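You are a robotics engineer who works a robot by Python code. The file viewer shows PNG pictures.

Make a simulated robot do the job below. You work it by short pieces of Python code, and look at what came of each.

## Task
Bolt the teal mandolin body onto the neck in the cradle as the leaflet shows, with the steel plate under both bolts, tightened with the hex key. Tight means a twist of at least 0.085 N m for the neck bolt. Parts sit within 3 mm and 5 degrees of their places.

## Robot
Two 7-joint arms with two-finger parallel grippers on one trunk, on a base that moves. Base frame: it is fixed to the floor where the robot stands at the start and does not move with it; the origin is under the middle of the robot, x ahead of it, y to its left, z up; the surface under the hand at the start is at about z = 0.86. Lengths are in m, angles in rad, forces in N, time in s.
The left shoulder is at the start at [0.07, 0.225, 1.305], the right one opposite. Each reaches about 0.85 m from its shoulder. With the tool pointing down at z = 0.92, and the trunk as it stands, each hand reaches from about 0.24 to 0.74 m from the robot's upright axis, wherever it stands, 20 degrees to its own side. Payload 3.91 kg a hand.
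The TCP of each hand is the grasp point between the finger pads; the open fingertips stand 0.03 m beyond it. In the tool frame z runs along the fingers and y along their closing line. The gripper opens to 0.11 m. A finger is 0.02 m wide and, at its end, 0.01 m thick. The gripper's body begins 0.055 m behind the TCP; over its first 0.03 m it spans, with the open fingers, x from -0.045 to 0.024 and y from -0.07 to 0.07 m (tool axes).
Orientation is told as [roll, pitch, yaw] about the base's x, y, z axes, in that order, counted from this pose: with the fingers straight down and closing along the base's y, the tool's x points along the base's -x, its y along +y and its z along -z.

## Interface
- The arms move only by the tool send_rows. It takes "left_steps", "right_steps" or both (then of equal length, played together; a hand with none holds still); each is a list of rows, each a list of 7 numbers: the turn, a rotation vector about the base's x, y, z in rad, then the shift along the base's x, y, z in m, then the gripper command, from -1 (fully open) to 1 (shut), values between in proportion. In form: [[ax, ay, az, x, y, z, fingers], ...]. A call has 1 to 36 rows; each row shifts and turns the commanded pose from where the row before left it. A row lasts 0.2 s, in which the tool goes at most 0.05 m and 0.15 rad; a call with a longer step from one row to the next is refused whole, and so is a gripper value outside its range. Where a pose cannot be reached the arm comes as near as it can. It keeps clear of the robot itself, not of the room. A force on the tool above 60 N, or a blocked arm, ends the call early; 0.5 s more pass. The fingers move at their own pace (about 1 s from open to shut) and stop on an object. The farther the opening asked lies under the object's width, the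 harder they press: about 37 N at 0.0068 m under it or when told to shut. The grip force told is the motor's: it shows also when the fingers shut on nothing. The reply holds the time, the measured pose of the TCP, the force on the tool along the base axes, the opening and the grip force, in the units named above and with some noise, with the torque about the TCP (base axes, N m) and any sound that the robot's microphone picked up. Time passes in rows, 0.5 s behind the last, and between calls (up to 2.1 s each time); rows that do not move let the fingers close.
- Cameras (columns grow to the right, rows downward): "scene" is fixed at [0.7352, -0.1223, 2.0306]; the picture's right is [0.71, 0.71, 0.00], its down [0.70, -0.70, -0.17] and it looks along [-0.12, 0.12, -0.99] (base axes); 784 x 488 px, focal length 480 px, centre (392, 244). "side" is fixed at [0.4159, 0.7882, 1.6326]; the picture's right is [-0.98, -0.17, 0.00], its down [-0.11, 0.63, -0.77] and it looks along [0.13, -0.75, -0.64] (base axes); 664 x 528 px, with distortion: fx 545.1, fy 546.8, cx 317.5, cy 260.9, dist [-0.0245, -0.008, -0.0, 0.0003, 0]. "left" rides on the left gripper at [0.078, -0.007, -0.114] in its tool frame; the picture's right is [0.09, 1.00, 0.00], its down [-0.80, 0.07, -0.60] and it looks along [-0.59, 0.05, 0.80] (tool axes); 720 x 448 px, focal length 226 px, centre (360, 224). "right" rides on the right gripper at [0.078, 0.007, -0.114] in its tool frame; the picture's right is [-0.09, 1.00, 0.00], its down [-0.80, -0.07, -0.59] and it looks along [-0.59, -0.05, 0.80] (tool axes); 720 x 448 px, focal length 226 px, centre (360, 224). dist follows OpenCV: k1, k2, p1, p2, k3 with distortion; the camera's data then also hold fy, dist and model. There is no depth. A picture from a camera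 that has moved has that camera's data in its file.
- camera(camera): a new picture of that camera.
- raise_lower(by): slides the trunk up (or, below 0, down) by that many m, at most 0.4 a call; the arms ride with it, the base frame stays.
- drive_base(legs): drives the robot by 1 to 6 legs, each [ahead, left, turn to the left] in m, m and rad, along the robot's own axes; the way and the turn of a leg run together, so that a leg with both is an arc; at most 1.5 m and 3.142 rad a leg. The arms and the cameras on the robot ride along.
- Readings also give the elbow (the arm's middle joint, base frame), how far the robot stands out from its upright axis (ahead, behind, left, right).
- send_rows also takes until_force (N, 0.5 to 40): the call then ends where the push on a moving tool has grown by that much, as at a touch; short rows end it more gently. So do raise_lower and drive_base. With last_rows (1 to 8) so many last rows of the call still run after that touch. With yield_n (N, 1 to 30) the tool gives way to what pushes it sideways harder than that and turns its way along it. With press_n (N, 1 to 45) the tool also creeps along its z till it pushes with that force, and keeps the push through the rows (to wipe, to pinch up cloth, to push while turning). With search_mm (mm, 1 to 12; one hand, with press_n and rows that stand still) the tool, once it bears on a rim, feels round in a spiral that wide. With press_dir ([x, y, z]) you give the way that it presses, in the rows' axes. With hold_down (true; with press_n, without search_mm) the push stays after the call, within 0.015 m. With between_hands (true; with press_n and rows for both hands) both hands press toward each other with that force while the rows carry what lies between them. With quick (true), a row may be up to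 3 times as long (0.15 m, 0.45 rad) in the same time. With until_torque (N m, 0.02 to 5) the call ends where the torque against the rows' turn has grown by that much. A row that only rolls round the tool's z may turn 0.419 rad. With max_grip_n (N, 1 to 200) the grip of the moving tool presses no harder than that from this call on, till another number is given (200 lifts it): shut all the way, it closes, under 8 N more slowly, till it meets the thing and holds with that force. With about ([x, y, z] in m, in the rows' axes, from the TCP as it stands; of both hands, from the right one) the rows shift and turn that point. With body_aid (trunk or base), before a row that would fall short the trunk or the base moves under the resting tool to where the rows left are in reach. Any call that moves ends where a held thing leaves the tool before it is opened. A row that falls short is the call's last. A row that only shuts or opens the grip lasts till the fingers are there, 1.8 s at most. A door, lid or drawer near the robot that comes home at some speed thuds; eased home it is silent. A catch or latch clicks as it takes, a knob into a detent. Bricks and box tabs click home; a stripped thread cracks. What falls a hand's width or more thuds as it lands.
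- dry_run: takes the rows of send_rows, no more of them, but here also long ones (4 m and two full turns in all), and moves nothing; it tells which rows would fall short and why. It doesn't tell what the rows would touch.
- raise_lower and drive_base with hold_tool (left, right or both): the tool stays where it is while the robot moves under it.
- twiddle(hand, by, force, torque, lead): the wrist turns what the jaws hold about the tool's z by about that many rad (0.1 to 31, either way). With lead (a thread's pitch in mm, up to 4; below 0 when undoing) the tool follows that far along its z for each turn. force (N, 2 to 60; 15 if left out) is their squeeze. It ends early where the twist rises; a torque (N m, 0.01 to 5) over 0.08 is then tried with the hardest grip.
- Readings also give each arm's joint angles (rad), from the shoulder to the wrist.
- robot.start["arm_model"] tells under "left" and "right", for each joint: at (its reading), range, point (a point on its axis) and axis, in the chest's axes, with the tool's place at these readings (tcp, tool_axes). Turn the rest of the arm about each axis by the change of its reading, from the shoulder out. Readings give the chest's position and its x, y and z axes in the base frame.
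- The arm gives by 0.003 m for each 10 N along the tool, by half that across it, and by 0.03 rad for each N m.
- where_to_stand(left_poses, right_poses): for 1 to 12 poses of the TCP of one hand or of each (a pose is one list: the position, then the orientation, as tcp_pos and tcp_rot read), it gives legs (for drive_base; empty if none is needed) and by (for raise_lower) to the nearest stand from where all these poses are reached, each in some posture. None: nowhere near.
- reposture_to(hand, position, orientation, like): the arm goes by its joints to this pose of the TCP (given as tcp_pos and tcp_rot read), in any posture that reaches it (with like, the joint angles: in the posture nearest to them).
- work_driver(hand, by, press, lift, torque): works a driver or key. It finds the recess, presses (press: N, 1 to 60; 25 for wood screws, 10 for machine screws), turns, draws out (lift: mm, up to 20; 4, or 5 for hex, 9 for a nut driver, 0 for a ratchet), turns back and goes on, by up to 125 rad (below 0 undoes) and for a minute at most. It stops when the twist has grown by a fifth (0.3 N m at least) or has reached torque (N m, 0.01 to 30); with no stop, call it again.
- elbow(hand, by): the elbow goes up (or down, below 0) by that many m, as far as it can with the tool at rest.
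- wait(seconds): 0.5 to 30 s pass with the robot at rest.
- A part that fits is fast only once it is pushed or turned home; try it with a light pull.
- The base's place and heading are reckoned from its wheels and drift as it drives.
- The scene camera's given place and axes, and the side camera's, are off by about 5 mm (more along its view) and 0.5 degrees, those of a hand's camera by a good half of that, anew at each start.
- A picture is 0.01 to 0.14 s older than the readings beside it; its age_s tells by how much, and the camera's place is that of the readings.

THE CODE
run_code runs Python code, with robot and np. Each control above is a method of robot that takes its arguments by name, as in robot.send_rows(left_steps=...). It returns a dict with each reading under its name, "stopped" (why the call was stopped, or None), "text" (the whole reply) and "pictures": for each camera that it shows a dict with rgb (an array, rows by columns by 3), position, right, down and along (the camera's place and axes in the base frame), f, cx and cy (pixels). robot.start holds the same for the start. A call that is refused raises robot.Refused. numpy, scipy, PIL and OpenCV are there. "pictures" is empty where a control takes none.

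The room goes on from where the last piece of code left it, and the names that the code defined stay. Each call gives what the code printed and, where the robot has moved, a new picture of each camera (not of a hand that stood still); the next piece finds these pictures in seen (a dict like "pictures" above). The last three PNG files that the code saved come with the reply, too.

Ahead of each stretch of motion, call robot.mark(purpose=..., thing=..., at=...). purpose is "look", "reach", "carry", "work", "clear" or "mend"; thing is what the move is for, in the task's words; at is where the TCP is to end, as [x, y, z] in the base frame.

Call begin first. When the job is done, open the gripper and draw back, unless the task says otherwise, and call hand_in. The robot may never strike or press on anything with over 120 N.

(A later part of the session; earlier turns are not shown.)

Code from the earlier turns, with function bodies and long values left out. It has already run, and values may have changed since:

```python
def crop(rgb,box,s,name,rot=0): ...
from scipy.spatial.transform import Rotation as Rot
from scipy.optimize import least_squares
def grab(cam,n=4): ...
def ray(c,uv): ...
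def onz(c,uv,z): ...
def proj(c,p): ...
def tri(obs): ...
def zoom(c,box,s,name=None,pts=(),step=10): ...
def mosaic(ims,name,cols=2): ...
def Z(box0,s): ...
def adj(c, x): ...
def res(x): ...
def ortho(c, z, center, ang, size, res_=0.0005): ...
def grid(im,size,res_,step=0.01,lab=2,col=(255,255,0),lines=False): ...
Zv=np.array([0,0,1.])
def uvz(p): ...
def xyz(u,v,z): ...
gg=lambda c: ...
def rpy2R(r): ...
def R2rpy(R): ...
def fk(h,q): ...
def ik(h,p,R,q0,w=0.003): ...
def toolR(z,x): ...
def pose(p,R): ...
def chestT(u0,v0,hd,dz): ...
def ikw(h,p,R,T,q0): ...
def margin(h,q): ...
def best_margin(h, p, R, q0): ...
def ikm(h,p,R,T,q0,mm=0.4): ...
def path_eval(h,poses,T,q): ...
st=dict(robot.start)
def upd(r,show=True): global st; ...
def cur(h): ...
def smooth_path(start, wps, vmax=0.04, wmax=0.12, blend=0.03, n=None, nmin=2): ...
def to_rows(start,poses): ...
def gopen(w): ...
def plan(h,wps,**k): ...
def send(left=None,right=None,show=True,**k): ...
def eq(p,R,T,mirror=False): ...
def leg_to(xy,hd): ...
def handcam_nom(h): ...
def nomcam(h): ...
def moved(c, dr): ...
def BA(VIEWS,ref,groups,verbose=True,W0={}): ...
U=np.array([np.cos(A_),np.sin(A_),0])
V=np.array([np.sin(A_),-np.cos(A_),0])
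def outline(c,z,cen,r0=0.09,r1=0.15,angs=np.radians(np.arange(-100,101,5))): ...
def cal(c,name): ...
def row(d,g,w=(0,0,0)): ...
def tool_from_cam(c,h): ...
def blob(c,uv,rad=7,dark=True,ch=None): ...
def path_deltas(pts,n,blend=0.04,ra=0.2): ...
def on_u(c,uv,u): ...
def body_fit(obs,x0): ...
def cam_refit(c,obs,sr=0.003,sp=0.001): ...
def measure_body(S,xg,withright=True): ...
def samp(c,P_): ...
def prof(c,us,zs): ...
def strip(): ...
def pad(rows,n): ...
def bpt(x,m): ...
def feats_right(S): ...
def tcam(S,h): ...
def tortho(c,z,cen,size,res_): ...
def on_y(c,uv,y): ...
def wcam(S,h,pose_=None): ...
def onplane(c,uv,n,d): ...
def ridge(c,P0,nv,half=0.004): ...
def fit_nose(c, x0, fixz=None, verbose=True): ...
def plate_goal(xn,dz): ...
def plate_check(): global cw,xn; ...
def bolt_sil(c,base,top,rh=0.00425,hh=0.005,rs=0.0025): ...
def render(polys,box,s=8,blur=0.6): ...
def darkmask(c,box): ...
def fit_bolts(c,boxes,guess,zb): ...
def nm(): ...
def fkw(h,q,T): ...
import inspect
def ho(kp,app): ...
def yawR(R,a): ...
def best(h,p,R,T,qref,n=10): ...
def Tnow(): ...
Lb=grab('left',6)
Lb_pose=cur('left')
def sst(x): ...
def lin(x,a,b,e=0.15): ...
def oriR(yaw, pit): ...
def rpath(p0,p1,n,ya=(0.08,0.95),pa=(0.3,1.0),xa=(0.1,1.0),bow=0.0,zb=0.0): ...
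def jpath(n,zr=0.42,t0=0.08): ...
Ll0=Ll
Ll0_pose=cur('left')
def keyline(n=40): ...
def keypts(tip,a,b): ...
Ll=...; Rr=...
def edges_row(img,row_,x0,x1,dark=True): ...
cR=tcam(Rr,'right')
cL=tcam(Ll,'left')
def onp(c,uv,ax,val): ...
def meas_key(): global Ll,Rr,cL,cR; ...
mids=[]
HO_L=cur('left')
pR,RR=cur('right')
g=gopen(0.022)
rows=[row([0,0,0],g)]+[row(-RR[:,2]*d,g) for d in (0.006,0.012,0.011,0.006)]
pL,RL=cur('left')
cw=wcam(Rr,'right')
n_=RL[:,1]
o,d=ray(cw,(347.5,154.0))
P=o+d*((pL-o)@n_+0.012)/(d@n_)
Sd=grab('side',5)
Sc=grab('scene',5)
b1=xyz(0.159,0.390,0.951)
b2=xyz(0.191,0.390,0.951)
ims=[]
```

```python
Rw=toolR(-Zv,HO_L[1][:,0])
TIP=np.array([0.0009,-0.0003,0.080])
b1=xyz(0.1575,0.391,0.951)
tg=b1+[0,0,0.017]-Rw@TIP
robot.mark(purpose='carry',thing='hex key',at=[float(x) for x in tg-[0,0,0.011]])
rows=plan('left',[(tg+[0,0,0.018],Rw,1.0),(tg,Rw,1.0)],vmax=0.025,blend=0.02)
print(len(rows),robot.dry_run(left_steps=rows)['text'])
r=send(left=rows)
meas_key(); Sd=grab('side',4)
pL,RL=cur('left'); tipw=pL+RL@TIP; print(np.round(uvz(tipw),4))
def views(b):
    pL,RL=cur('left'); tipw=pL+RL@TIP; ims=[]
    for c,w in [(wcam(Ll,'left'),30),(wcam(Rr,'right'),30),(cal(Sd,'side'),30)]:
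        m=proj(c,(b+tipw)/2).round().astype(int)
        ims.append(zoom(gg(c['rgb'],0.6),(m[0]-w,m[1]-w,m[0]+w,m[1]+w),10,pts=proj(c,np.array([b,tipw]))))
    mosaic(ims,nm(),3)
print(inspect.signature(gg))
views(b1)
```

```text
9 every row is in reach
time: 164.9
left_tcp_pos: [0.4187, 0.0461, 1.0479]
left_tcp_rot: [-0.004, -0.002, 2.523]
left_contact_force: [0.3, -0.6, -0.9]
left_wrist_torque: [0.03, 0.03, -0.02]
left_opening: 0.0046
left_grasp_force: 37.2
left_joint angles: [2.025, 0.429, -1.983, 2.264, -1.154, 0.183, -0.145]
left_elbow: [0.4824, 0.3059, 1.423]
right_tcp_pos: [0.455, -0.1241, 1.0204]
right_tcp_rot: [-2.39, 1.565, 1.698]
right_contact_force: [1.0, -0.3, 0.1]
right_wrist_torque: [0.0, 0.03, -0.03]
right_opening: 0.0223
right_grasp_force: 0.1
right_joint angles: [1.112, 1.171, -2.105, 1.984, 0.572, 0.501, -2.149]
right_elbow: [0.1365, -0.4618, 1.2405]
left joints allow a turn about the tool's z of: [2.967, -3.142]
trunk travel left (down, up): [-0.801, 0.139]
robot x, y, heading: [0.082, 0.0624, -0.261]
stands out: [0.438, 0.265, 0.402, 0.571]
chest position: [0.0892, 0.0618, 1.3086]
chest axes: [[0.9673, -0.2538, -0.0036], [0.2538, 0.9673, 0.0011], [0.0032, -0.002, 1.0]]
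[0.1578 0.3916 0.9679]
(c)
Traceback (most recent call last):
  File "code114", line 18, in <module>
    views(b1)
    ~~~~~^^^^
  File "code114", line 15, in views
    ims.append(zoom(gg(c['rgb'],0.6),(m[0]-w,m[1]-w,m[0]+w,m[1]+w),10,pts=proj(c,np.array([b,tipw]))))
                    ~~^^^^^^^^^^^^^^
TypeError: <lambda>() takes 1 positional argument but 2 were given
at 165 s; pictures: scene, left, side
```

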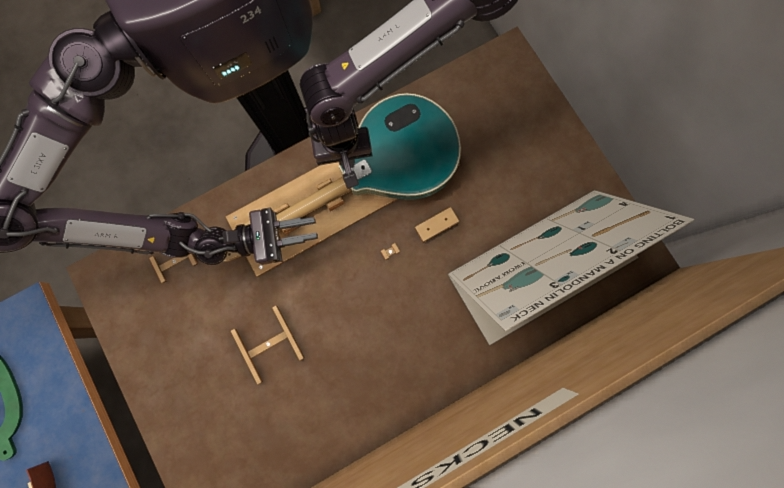

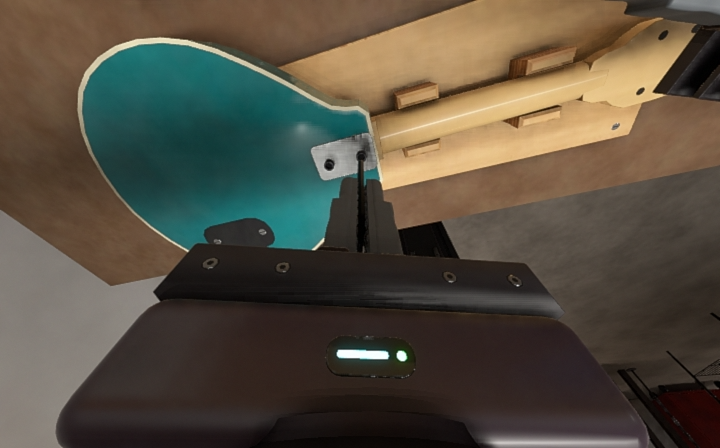

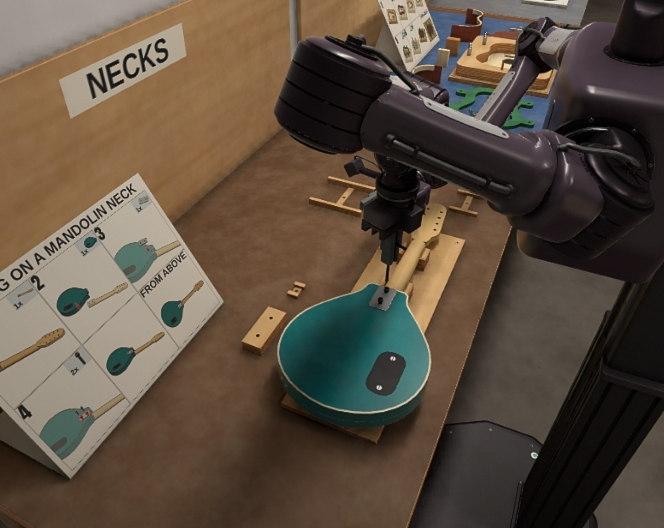

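```python
def gam(a,g=0.65): return (255*(a/255.)**g).astype(np.uint8)
def views(b,w=30,mark=True):
    pL,RL=cur('left'); tipw=pL+RL@TIP; ims=[]
    for c in [wcam(Ll,'left'),wcam(Rr,'right'),cal(Sd,'side')]:
        m=proj(c,(b+tipw)/2).round().astype(int)
        ims.append(zoom(gam(c['rgb']),(m[0]-w,m[1]-w,m[0]+w,m[1]+w),int(300/w),pts=proj(c,np.array([b,tipw])) if mark else (),step=5))
        print(np.round(proj(c,np.array([b,tipw])),1).tolist())
    mosaic(ims,nm(),3)
views(b1,20)
```

```text
[[361.0, 156.3], [360.5, 162.6]]
[[257.8, 217.7], [253.2, 205.9]]
[[386.1, 287.5], [386.5, 280.7]]
at 165 s; pictures: v027.png
```

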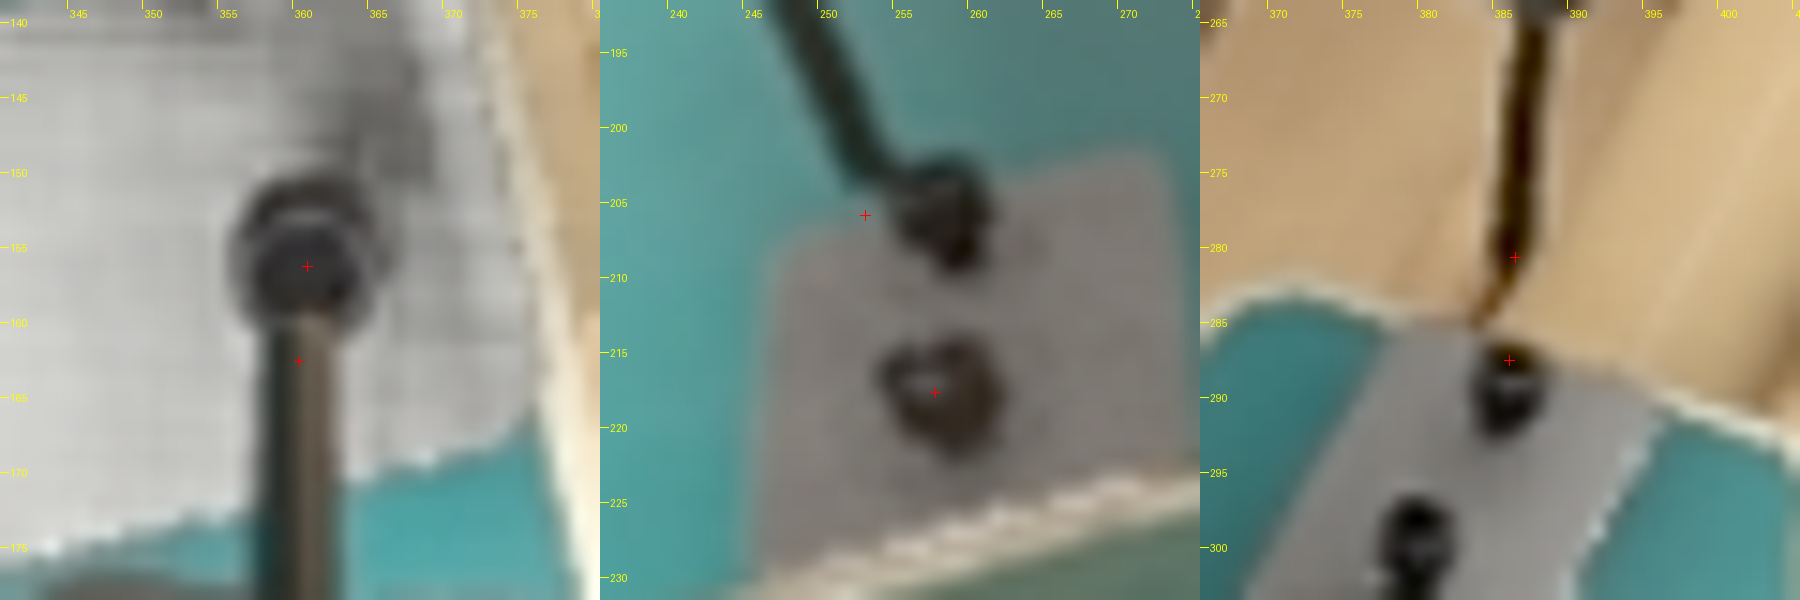

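```python
cl,cr_,cs=wcam(Ll,'left'),wcam(Rr,'right'),cal(Sd,'side')
pts=[]
for rw in range(180,201,3):
    x=253.3+(rw-202.5)*0.45; a,b=edges_row(Rr['rgb'],rw,int(x)-5,int(x)+7); pts.append(((a+b)/2,rw))
pts=np.array(pts); print(np.round(pts,2).tolist()); k=np.polyfit(pts[:,1],pts[:,0],1); print(k,np.polyval(k,[203.2,216.2]))
pL,RL=cur('left'); tw=pL+RL@TIP
pp=proj(cr_,np.array([tw,tw+[0,0,0.03]])); print('vertical slope',(pp[1,0]-pp[0,0])/(pp[1,1]-pp[0,1]))
def rel(obs):
    # obs: (cam, tip px, head px, weight) -> head minus tip
    pL,RL=cur('left'); tw=pL+RL@TIP
    def f(d): return np.concatenate([w*((proj(c,tw+d)-proj(c,tw))-(np.array(h)-np.array(t))) for c,t,h,w in obs])
    s=least_squares(f,[0,0,-0.01]); return s.x,np.round(s.fun,2)
d,res=rel([(cl,(360.3,161.8),(360.6,157.0),1),(cr_,(np.polyval(k,203.0),203.0),(257.3,216.2),1),(cs,(386.2,280.5),(386.0,288.0),0.6)])
print(np.round([d@U,d@V,d[2]],4),res)
mosaic([zoom(gam(Rr['rgb'],0.5),(243,195,273,225),20,step=5),zoom(gam(Ll['rgb'],0.6),(320,145,380,175),20,step=5)],nm(),2)
```

```text
[[243.55, 180.0], [244.83, 183.0], [246.02, 186.0], [247.38, 189.0], [248.72, 192.0], [250.01, 195.0], [251.27, 198.0]]
[  0.4315 165.8436] [253.5244 259.1339]
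vertical slope 0.4441241535286243
[ 0.0004 -0.0023 -0.0186] [ 0.03 -0.24 -0.18 -0.16  0.29  0.3 ]
at 165 s; pictures: none, as the robot has not moved
```

```python
D=U*0.0004-V*0.0022+np.array([0,0,-0.0125])
r=send(left=[row(D*f,1.0) for f in (0.3,0.45,0.25)],show=False)
meas_key(); Sd=grab('side',4)
pL,RL=cur('left'); print(np.round(uvz(pL+RL@TIP),4),st['left_tcp_rot'],st['left_contact_force'])
views(b1,20,False)
```

```text
[0.1571 0.3895 0.9555] [-0.004, -0.002, 2.523] [0.4, 0.6, 1.5]
[[359.6, 159.2], [360.5, 162.6]]
[[258.3, 217.6], [255.7, 215.1]]
[[386.1, 287.5], [387.2, 285.8]]
at 166 s; pictures: scene, left, side, v029.png
```

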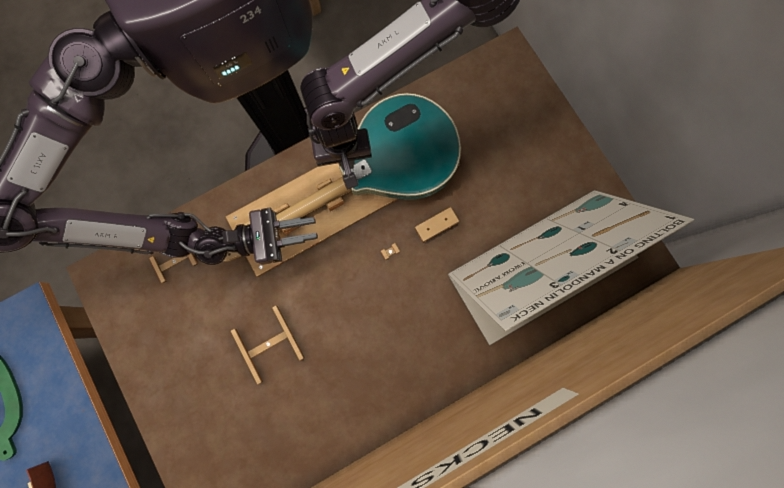

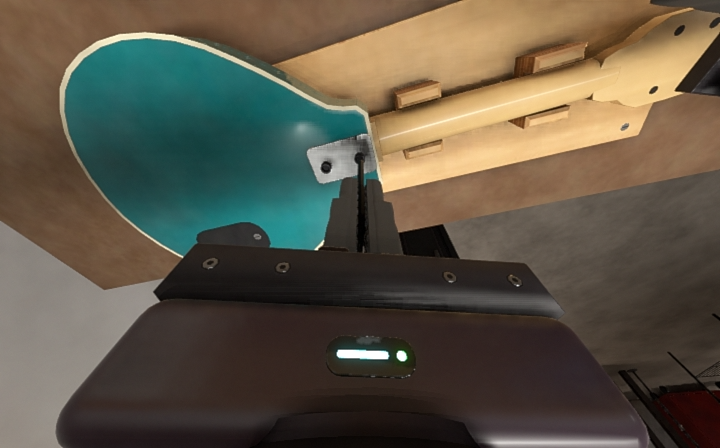

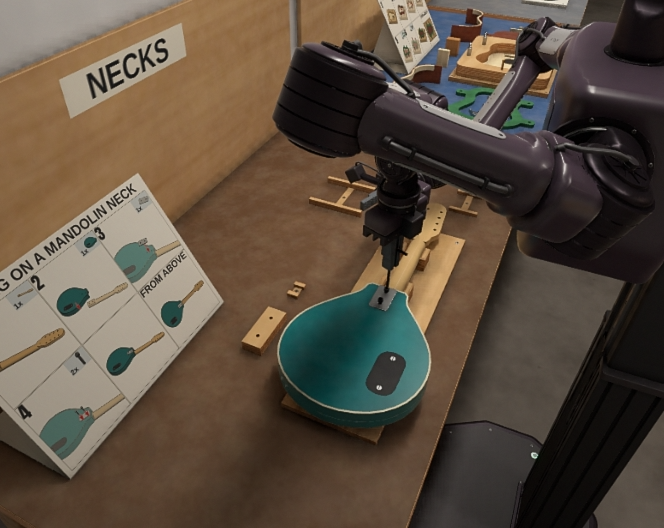

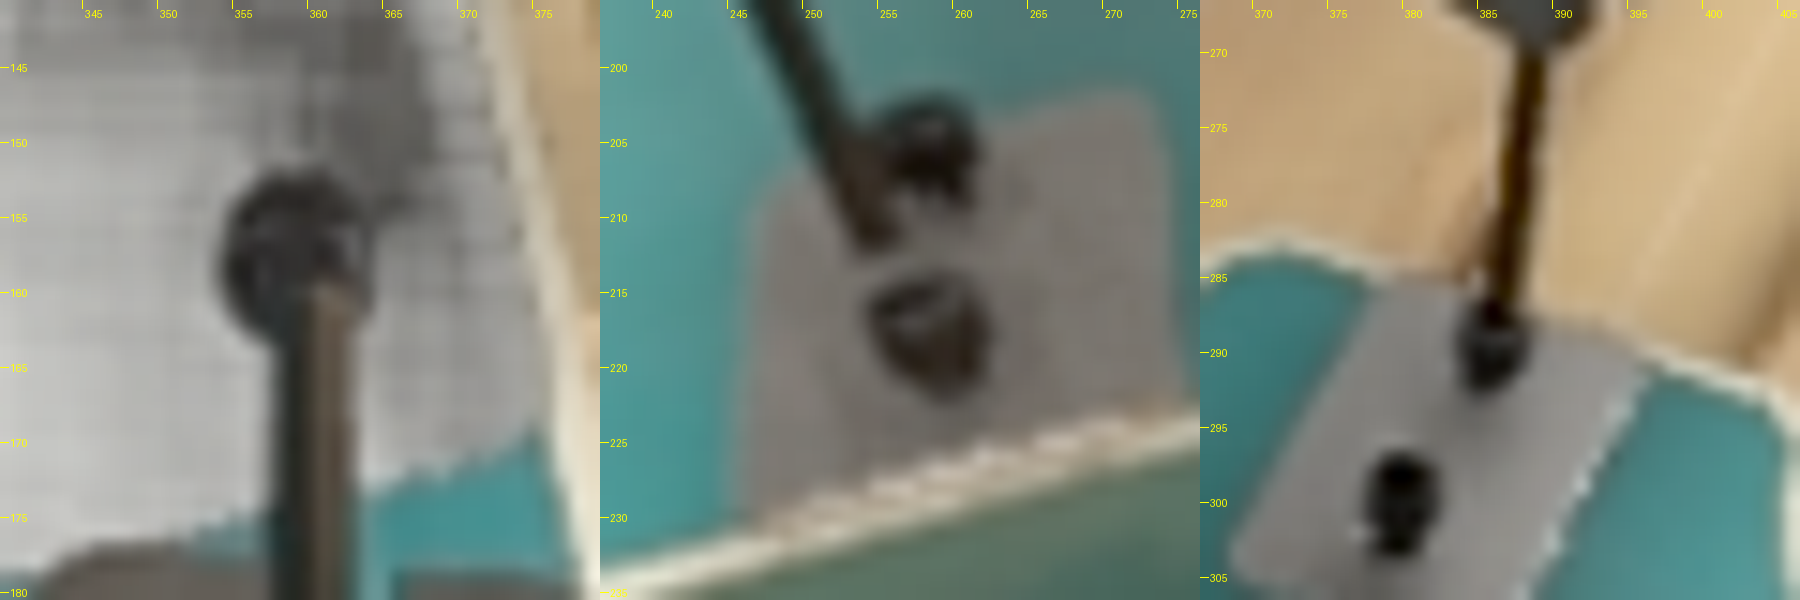

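```python
pL,RL=cur('left'); P1=(pL.copy(),RL.copy())
robot.mark(purpose='work',thing='neck bolt',at=[float(x) for x in pL-[0,0,0.014]])
r=upd(robot.work_driver(hand='left',by=60,press=10,lift=5,torque=0.16))
meas_key(); Sd=grab('side',4)
pL,RL=cur('left'); print(np.round(uvz(pL+RL@TIP),4))
views(b1,20,False)
```

```text
time: 219.5
left_tcp_pos: [0.4169, 0.0479, 1.0358]
left_tcp_rot: [-0.003, -0.013, 0.355]
left_contact_force: [0.8, -0.2, -0.2]
left_wrist_torque: [-0.04, -0.02, -0.05]
left_opening: 0.0046
left_grasp_force: 37.1
left_joint angles: [2.161, 0.342, -2.149, 2.283, -0.962, 0.19, -2.262]
left_elbow: [0.468, 0.2834, 1.4562]
right_tcp_pos: [0.4547, -0.124, 1.0207]
right_tcp_rot: [-2.442, 1.565, 1.651]
right_contact_force: [-0.8, -0.2, 0.4]
right_wrist_torque: [0.02, -0.02, -0.01]
right_opening: 0.0223
right_grasp_force: 0.0
right_joint angles: [1.117, 1.175, -2.105, 1.99, 0.569, 0.499, -2.149]
right_elbow: [0.1373, -0.46, 1.2386]
trunk travel left (down, up): [-0.802, 0.138]
robot x, y, heading: [0.082, 0.0624, -0.261]
stands out: [0.437, 0.265, 0.383, 0.572]
chest position: [0.0885, 0.0623, 1.3067]
chest axes: [[0.9673, -0.2538, -0.0032], [0.2538, 0.9673, 0.001], [0.0029, -0.0018, 1.0]]
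turned: 8.622
[0.1584 0.3889 0.9558]
[[358.2, 161.6], [360.5, 162.6]]
[[258.8, 217.5], [255.6, 214.4]]
[[386.1, 287.5], [387.3, 286.2]]
at 220 s; pictures: scene, left, side, v030.png
```

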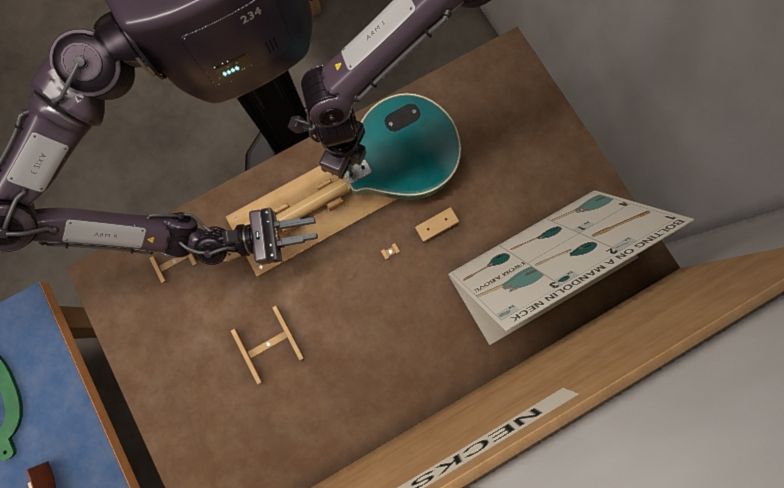

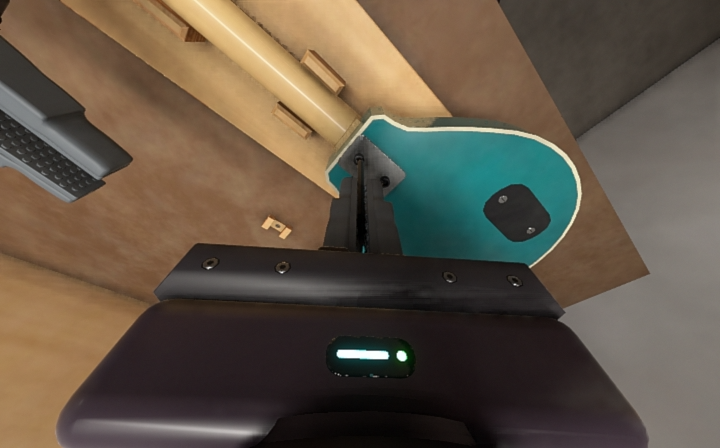

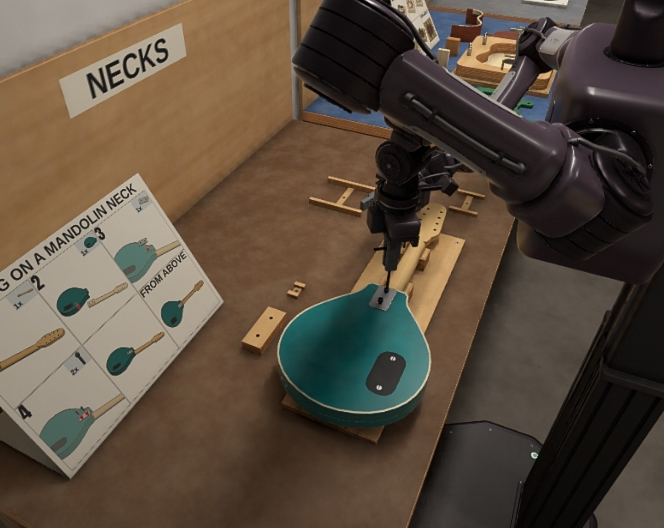

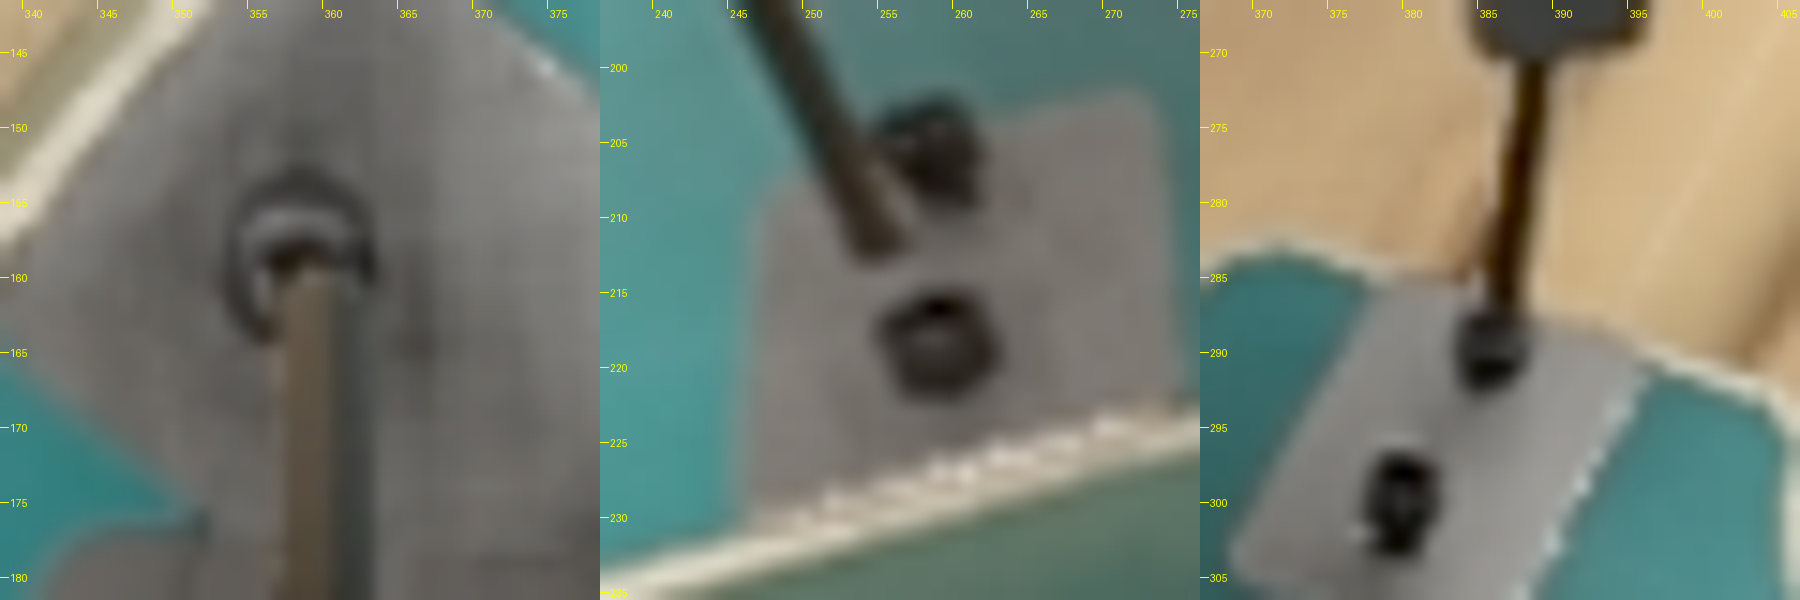

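```python
print({k:v for k,v in r.items() if k not in st or k in ('stopped','turned')})
def upright(dtool=(0,0,0),dworld=(0,0,0)):
    pL,RL=cur('left'); Rv=toolR(-Zv,RL[:,0]); tip=pL+RL@TIP+Rv@np.array(dtool)+np.array(dworld)
    p=tip-Rv@TIP; w=Rot.from_matrix(Rv@RL.T).as_rotvec()
    return send(left=[row((p-pL)*f,1.0,w*f) for f in (0.5,0.5)],show=False)
upright((0,-0.0014,0.001))
meas_key(); Sd=grab('side',4)
pL,RL=cur('left'); print(np.round(uvz(pL+RL@TIP),4),st['left_tcp_rot'])
views(b1,20,False)
```

```text
{'stopped': None, 'turned': 8.622}
[0.1571 0.3894 0.954 ] [0.004, -0.001, 0.356]
[[359.5, 163.0], [360.5, 162.6]]
[[258.6, 217.9], [256.4, 216.4]]
[[386.1, 287.5], [387.2, 286.5]]
at 220 s; pictures: scene, side, v031.png
```

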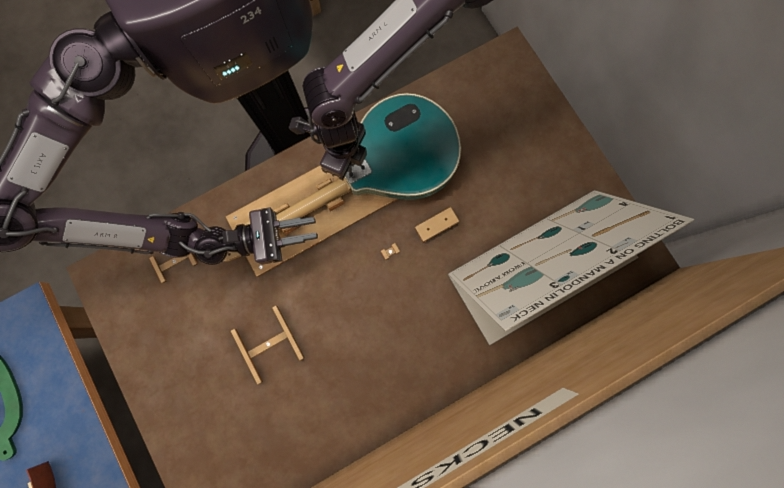

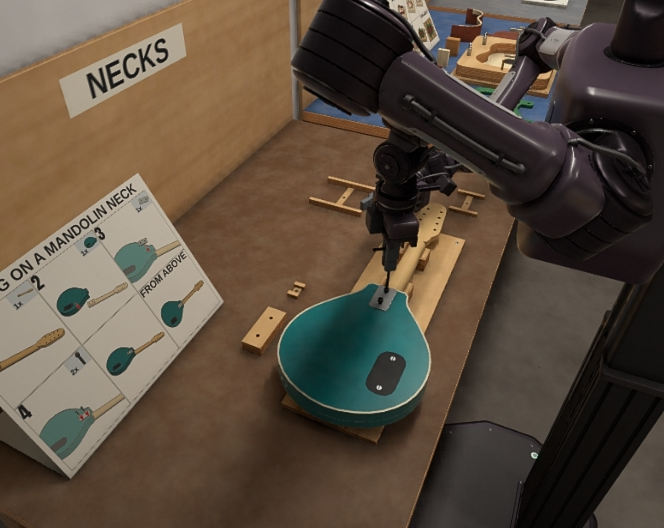

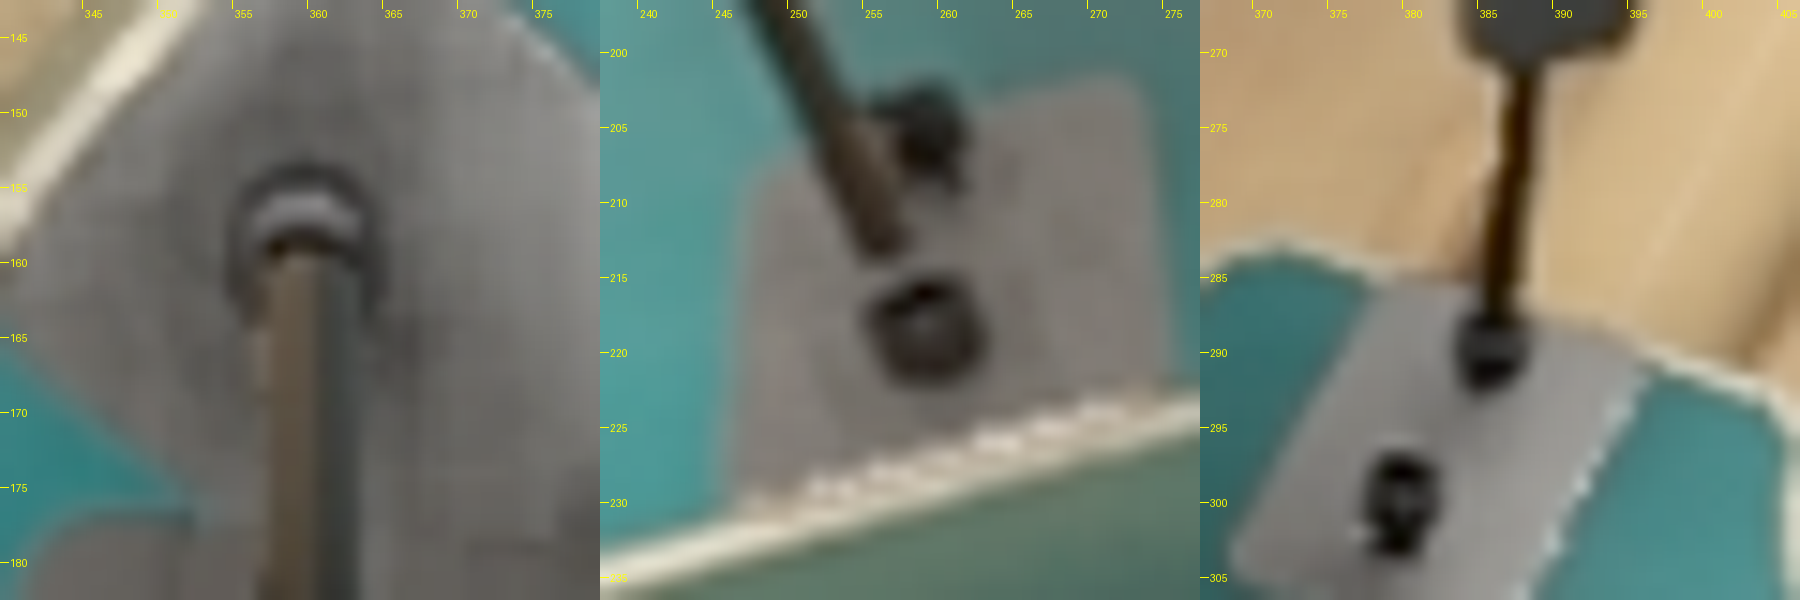

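```python
def drive(b,by=60,torque=0.16,press=10):
    global Sd,r
    pL,RL=cur('left')
    robot.mark(purpose='work',thing='neck bolt',at=[float(x) for x in pL])
    r=upd(robot.work_driver(hand='left',by=by,press=press,lift=5,torque=torque))
    meas_key(); Sd=grab('side',4)
    pL,RL=cur('left'); print(np.round(uvz(pL+RL@TIP),4))
    views(b,20,False)
drive(b1)
```

```text
time: 275.9
left_tcp_pos: [0.4182, 0.0469, 1.0244]
left_tcp_rot: [0.002, -0.012, 1.834]
left_contact_force: [0.2, 0.6, 2.0]
left_wrist_torque: [0.01, 0.05, -0.03]
left_opening: 0.0046
left_grasp_force: 36.9
left_joint angles: [2.005, 0.4, -2.037, 2.244, -1.112, 0.147, -0.841]
left_elbow: [0.4847, 0.2953, 1.4113]
right_tcp_pos: [0.455, -0.1238, 1.0206]
right_tcp_rot: [-2.38, 1.565, 1.709]
right_contact_force: [1.4, -0.7, -0.3]
right_wrist_torque: [0.02, 0.0, 0.02]
right_opening: 0.0223
right_grasp_force: 0.0
right_joint angles: [1.124, 1.183, -2.103, 2.0, 0.56, 0.496, -2.147]
right_elbow: [0.1323, -0.4645, 1.2358]
trunk travel left (down, up): [-0.798, 0.142]
robot x, y, heading: [0.082, 0.0624, -0.261]
stands out: [0.438, 0.265, 0.395, 0.572]
chest position: [0.0874, 0.0623, 1.303]
chest axes: [[0.9673, -0.2538, -0.0034], [0.2538, 0.9673, 0.0009], [0.0031, -0.0017, 1.0]]
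turned: 10.385
stopped: the twist has grown
[0.1582 0.3901 0.9444]
[[360.1, 164.4], [360.5, 162.6]]
[[258.1, 217.8], [259.3, 222.0]]
[[386.1, 287.5], [386.2, 290.5]]
at 276 s; pictures: scene, left, side, v032.png
```

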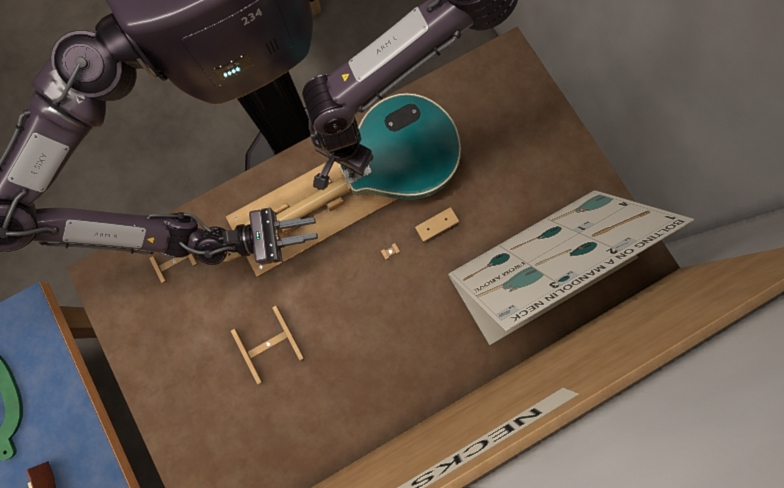

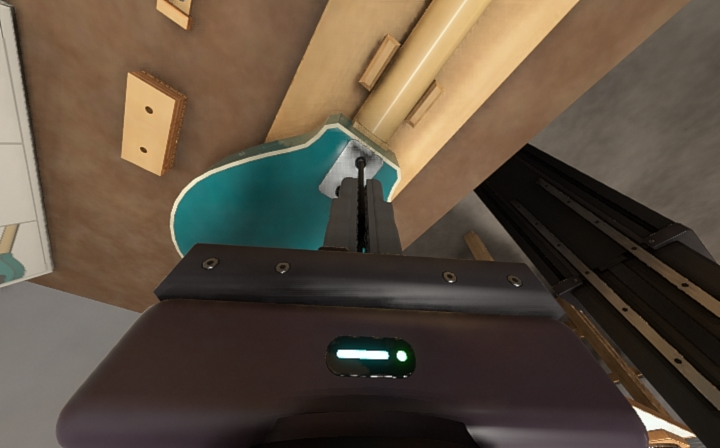

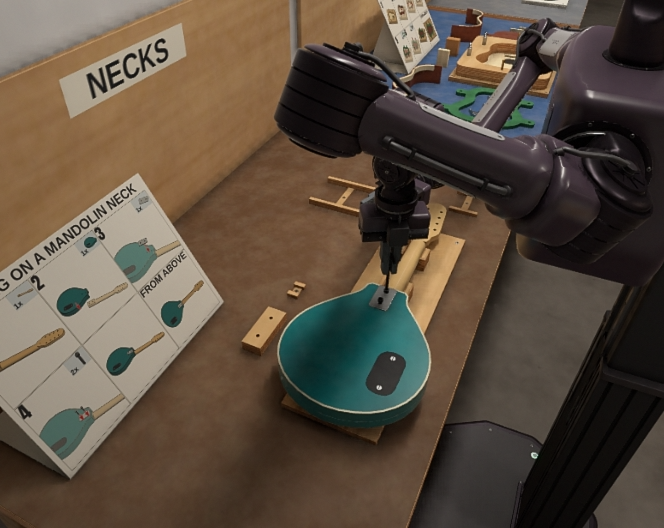

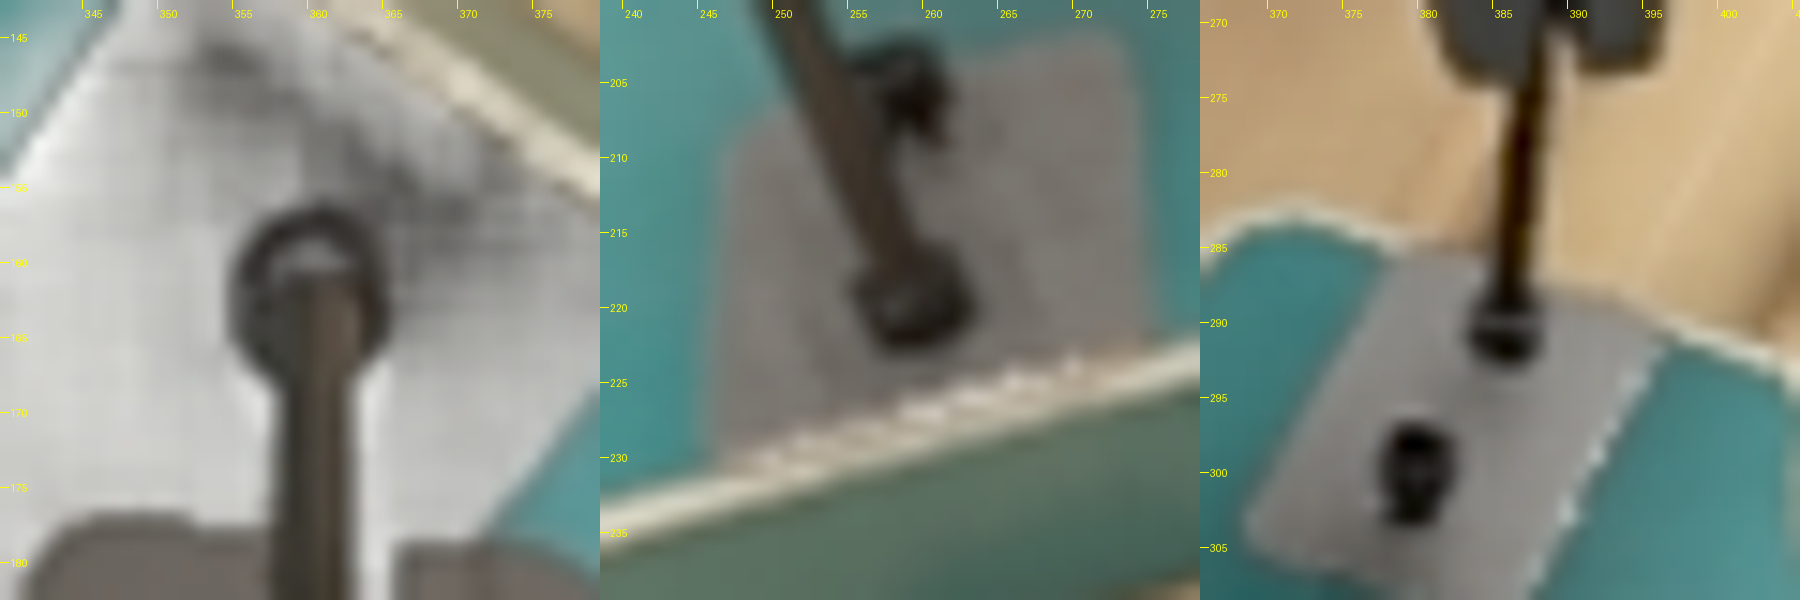

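```python
def tq(n=6):
    v=[];f=[]
    for i in range(n):
        rr=robot.camera(camera='left')
        if 'left_wrist_torque' not in rr: return None
        v.append(rr['left_wrist_torque'])
    return np.mean(v,0)
print(tq(1))
pL,RL=cur('left'); y0=st['left_joint angles'][6]
rows=[row([0,0,0],1.0,RL[:,2]*0.012) for i in range(24)]
r=send(left=rows,until_torque=0.11,about=[float(x) for x in RL@TIP])
print('turned',Rot.from_matrix(cur('left')[1]@RL.T).as_rotvec())
```

```text
None
time: 279.1
left_tcp_pos: [0.4181, 0.0472, 1.0244]
left_tcp_rot: [-0.002, -0.008, 1.694]
left_contact_force: [0.8, 0.6, -1.3]
left_wrist_torque: [0.02, 0.03, 0.01]
left_opening: 0.0046
left_grasp_force: 37.0
left_joint angles: [2.014, 0.398, -2.044, 2.25, -1.101, 0.143, -0.976]
left_elbow: [0.4858, 0.2938, 1.4139]
right_tcp_pos: [0.4549, -0.1239, 1.0205]
right_tcp_rot: [-2.389, 1.564, 1.699]
right_contact_force: [-0.1, 0.1, -0.4]
right_wrist_torque: [0.0, 0.01, -0.01]
right_opening: 0.0223
right_grasp_force: 0.1
right_joint angles: [1.124, 1.183, -2.103, 2.0, 0.56, 0.496, -2.147]
right_elbow: [0.1323, -0.4645, 1.2358]
left joints allow a turn about the tool's z of: [2.094, -4.014]
trunk travel left (down, up): [-0.798, 0.142]
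robot x, y, heading: [0.082, 0.0624, -0.261]
stands out: [0.438, 0.265, 0.395, 0.573]
chest position: [0.0875, 0.0622, 1.303]
chest axes: [[0.9673, -0.2538, -0.0035], [0.2538, 0.9673, 0.0009], [0.0032, -0.0018, 1.0]]
stopped in row 14 (left hand): the torque grew by the amount asked; the commanded pose is now the measured one
turned [-0.0032 -0.0047 -0.14  ]
at 279 s; pictures: scene, left, side
```

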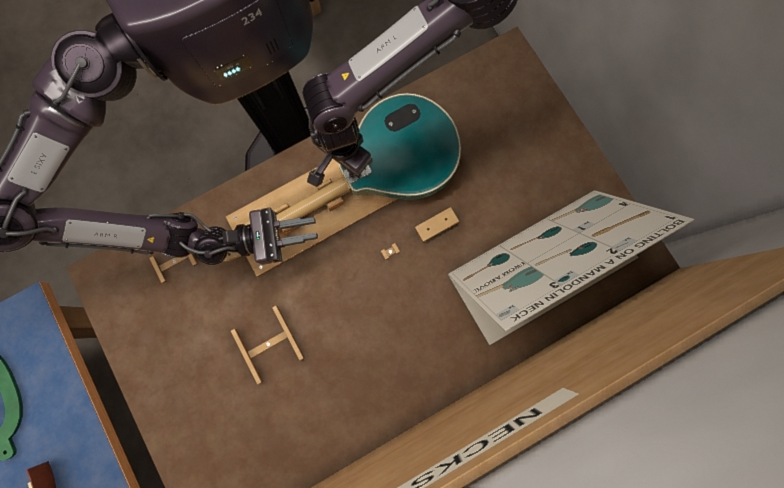

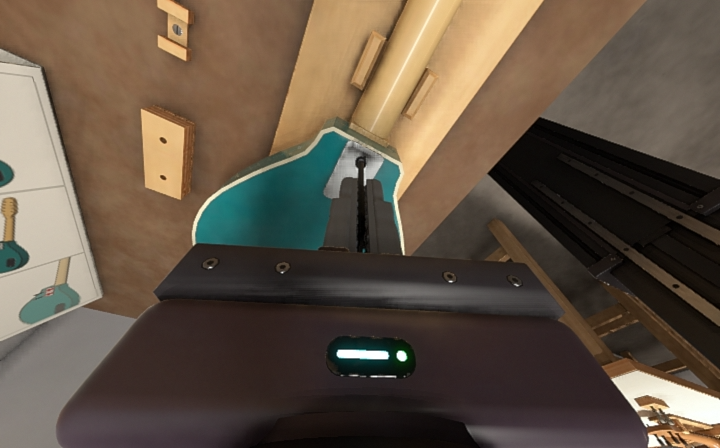

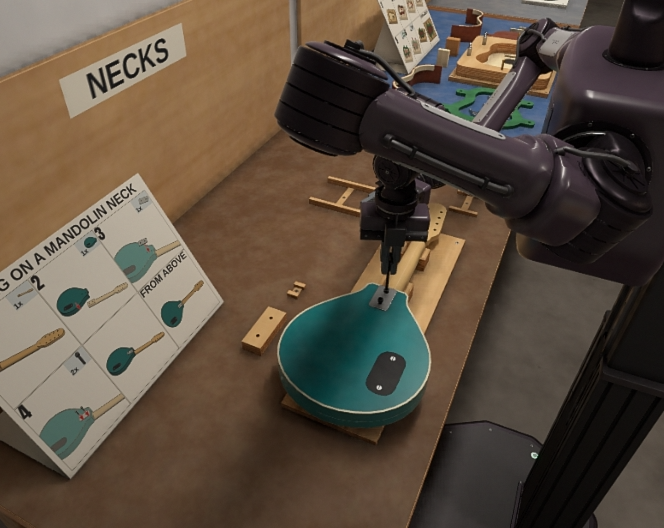

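```python
pL,RL=cur('left'); tip1=pL+RL@TIP; print(np.round(uvz(tip1),4))
c=wcam(Lb,'left',Lb_pose); A1=onz(c,(321.4,161.9),0.9494); B1=onz(c,(359.3,168.4),0.9516); print(np.round(uvz(A1),4),np.round(uvz(B1),4))
b2=tip1+U*0.032; b2[2]=0.9515
Rw2=toolR(-Zv,yawR(RL,0.9)[:,0])
tg=b2+[0,0,0.008]-Rw2@TIP
robot.mark(purpose='carry',thing='hex key',at=[float(x) for x in tg])
rows=[row(-RL[:,2]*d,1.0) for d in (0.002,0.004)]
p1=pL-RL[:,2]*0.006; ps=[]; n=9; rv=Rot.from_matrix(Rw2@RL.T).as_rotvec()
for i in range(1,n+1):
    t=i/n; p=p1+(tg-p1)*sst((t-0.1)/0.9); p[2]=p1[2]+(tg[2]+0.002-p1[2])*lin(t,-0.1,0.4,0.3)-0.002*sst((t-0.7)/0.3)
    ps.append((p,Rot.from_rotvec(rv*lin(t,0,1,0.2)).as_matrix()@RL,1.0))
rows+=to_rows((p1,RL),ps); print(np.round(np.array(rows)[:,2:6],4))
r=send(left=rows,show=False); print(r['stopped'],st['left_opening'],st['left_contact_force'])
meas_key(); Sd=grab('side',4)
pL,RL=cur('left'); print(np.round(uvz(pL+RL@TIP),4),st['left_tcp_rot'])
views(b2,20,False)
```

```text
[0.1583 0.3903 0.9444]
[0.157  0.3902 0.9494] [0.1885 0.3895 0.9516]
[[ 0.     -0.     -0.      0.002 ]
 [ 0.     -0.     -0.      0.004 ]
 [ 0.0347  0.      0.      0.0043]
 [ 0.1028  0.0004  0.0015  0.0035]
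 [ 0.125   0.001   0.0036  0.0028]
 [ 0.125   0.0013  0.005   0.0005]
 [ 0.125   0.0015  0.0056  0.    ]
 [ 0.125   0.0015  0.0056  0.    ]
 [ 0.125   0.0013  0.0049 -0.0003]
 [ 0.1028  0.0009  0.0034 -0.001 ]
 [ 0.0347  0.0003  0.0013 -0.0006]]
None 0.0046 [-0.6, -0.8, -0.6]
[0.1894 0.3904 0.9596] [-0.002, 0.003, 2.588]
[[359.5, 159.5], [360.5, 162.6]]
[[257.3, 205.8], [255.0, 200.9]]
[[380.2, 298.7], [380.7, 295.1]]
at 282 s; pictures: scene, left, side, v033.png
```

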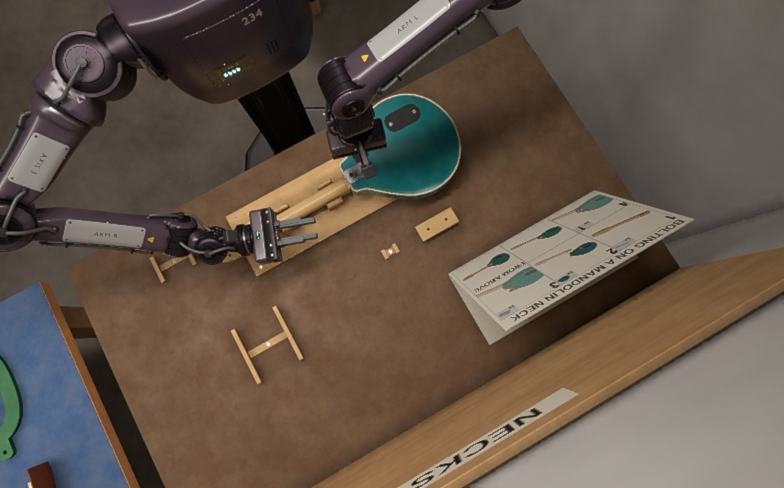

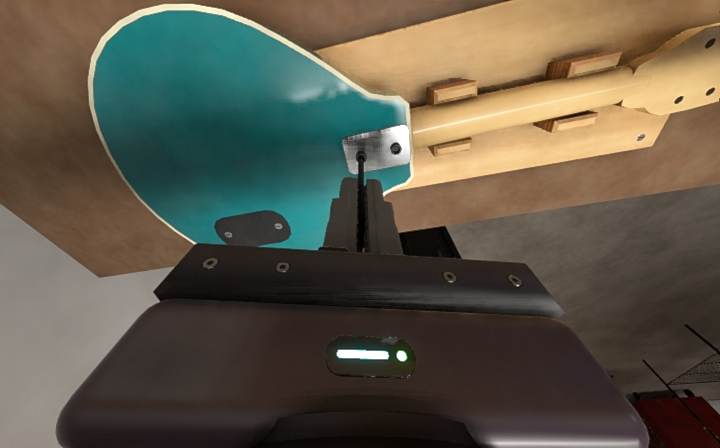

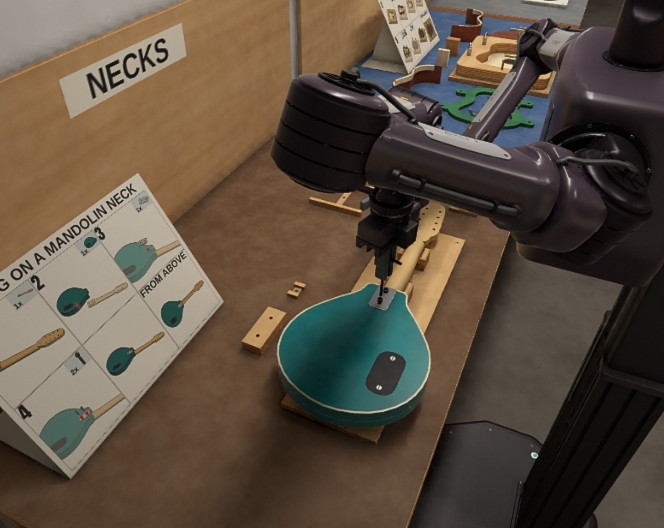

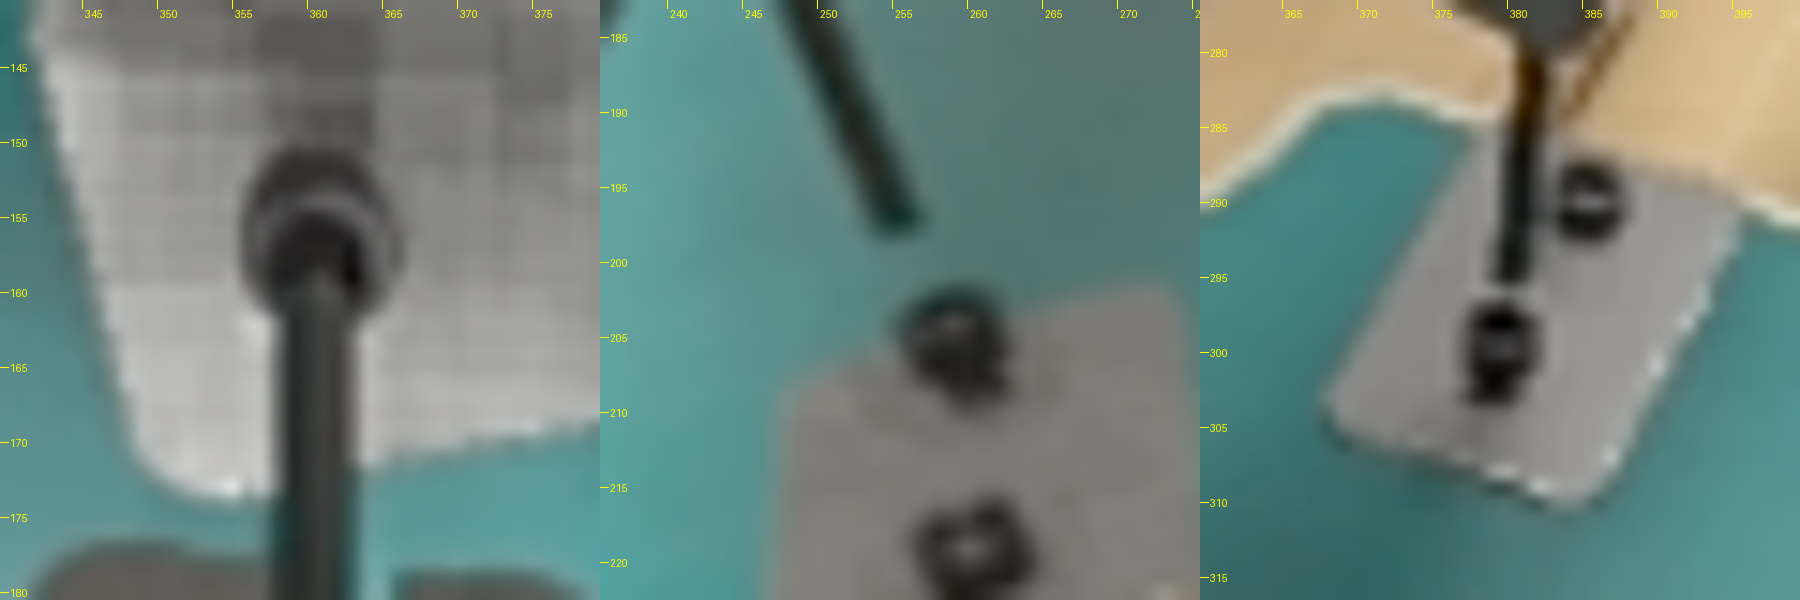

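```python
pL,RL=cur('left')
D=RL@np.array([0.0005,0.0004,0.0035])
r=send(left=[row(D,1.0)],show=False)
drive(b2)
```

```text
time: 337.8
left_tcp_pos: [0.4267, 0.0782, 1.0351]
left_tcp_rot: [0.0, -0.024, 0.332]
left_contact_force: [0.5, 0.0, -0.7]
left_wrist_torque: [-0.01, 0.02, 0.04]
left_opening: 0.0046
left_grasp_force: 36.7
left_joint angles: [2.124, 0.497, -2.108, 2.332, -1.079, 0.164, -2.377]
left_elbow: [0.4693, 0.3287, 1.4301]
right_tcp_pos: [0.4548, -0.1239, 1.0208]
right_tcp_rot: [-2.449, 1.563, 1.639]
right_contact_force: [-1.1, 0.0, 0.0]
right_wrist_torque: [-0.01, 0.02, 0.0]
right_opening: 0.0223
right_grasp_force: 0.2
right_joint angles: [1.133, 1.192, -2.103, 2.011, 0.553, 0.494, -2.147]
right_elbow: [0.1313, -0.4628, 1.2365]
trunk travel left (down, up): [-0.794, 0.146]
robot x, y, heading: [0.082, 0.0624, -0.261]
stands out: [0.437, 0.265, 0.426, 0.573]
chest position: [0.0885, 0.0628, 1.299]
chest axes: [[0.9673, -0.2538, -0.0033], [0.2538, 0.9673, 0.0009], [0.0029, -0.0017, 1.0]]
turned: 5.952
[0.1909 0.3907 0.9551]
[[360.3, 160.2], [360.5, 162.6]]
[[257.7, 205.8], [257.0, 203.3]]
[[380.2, 298.7], [380.0, 297.3]]
at 338 s; pictures: scene, left, side, v034.png
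```

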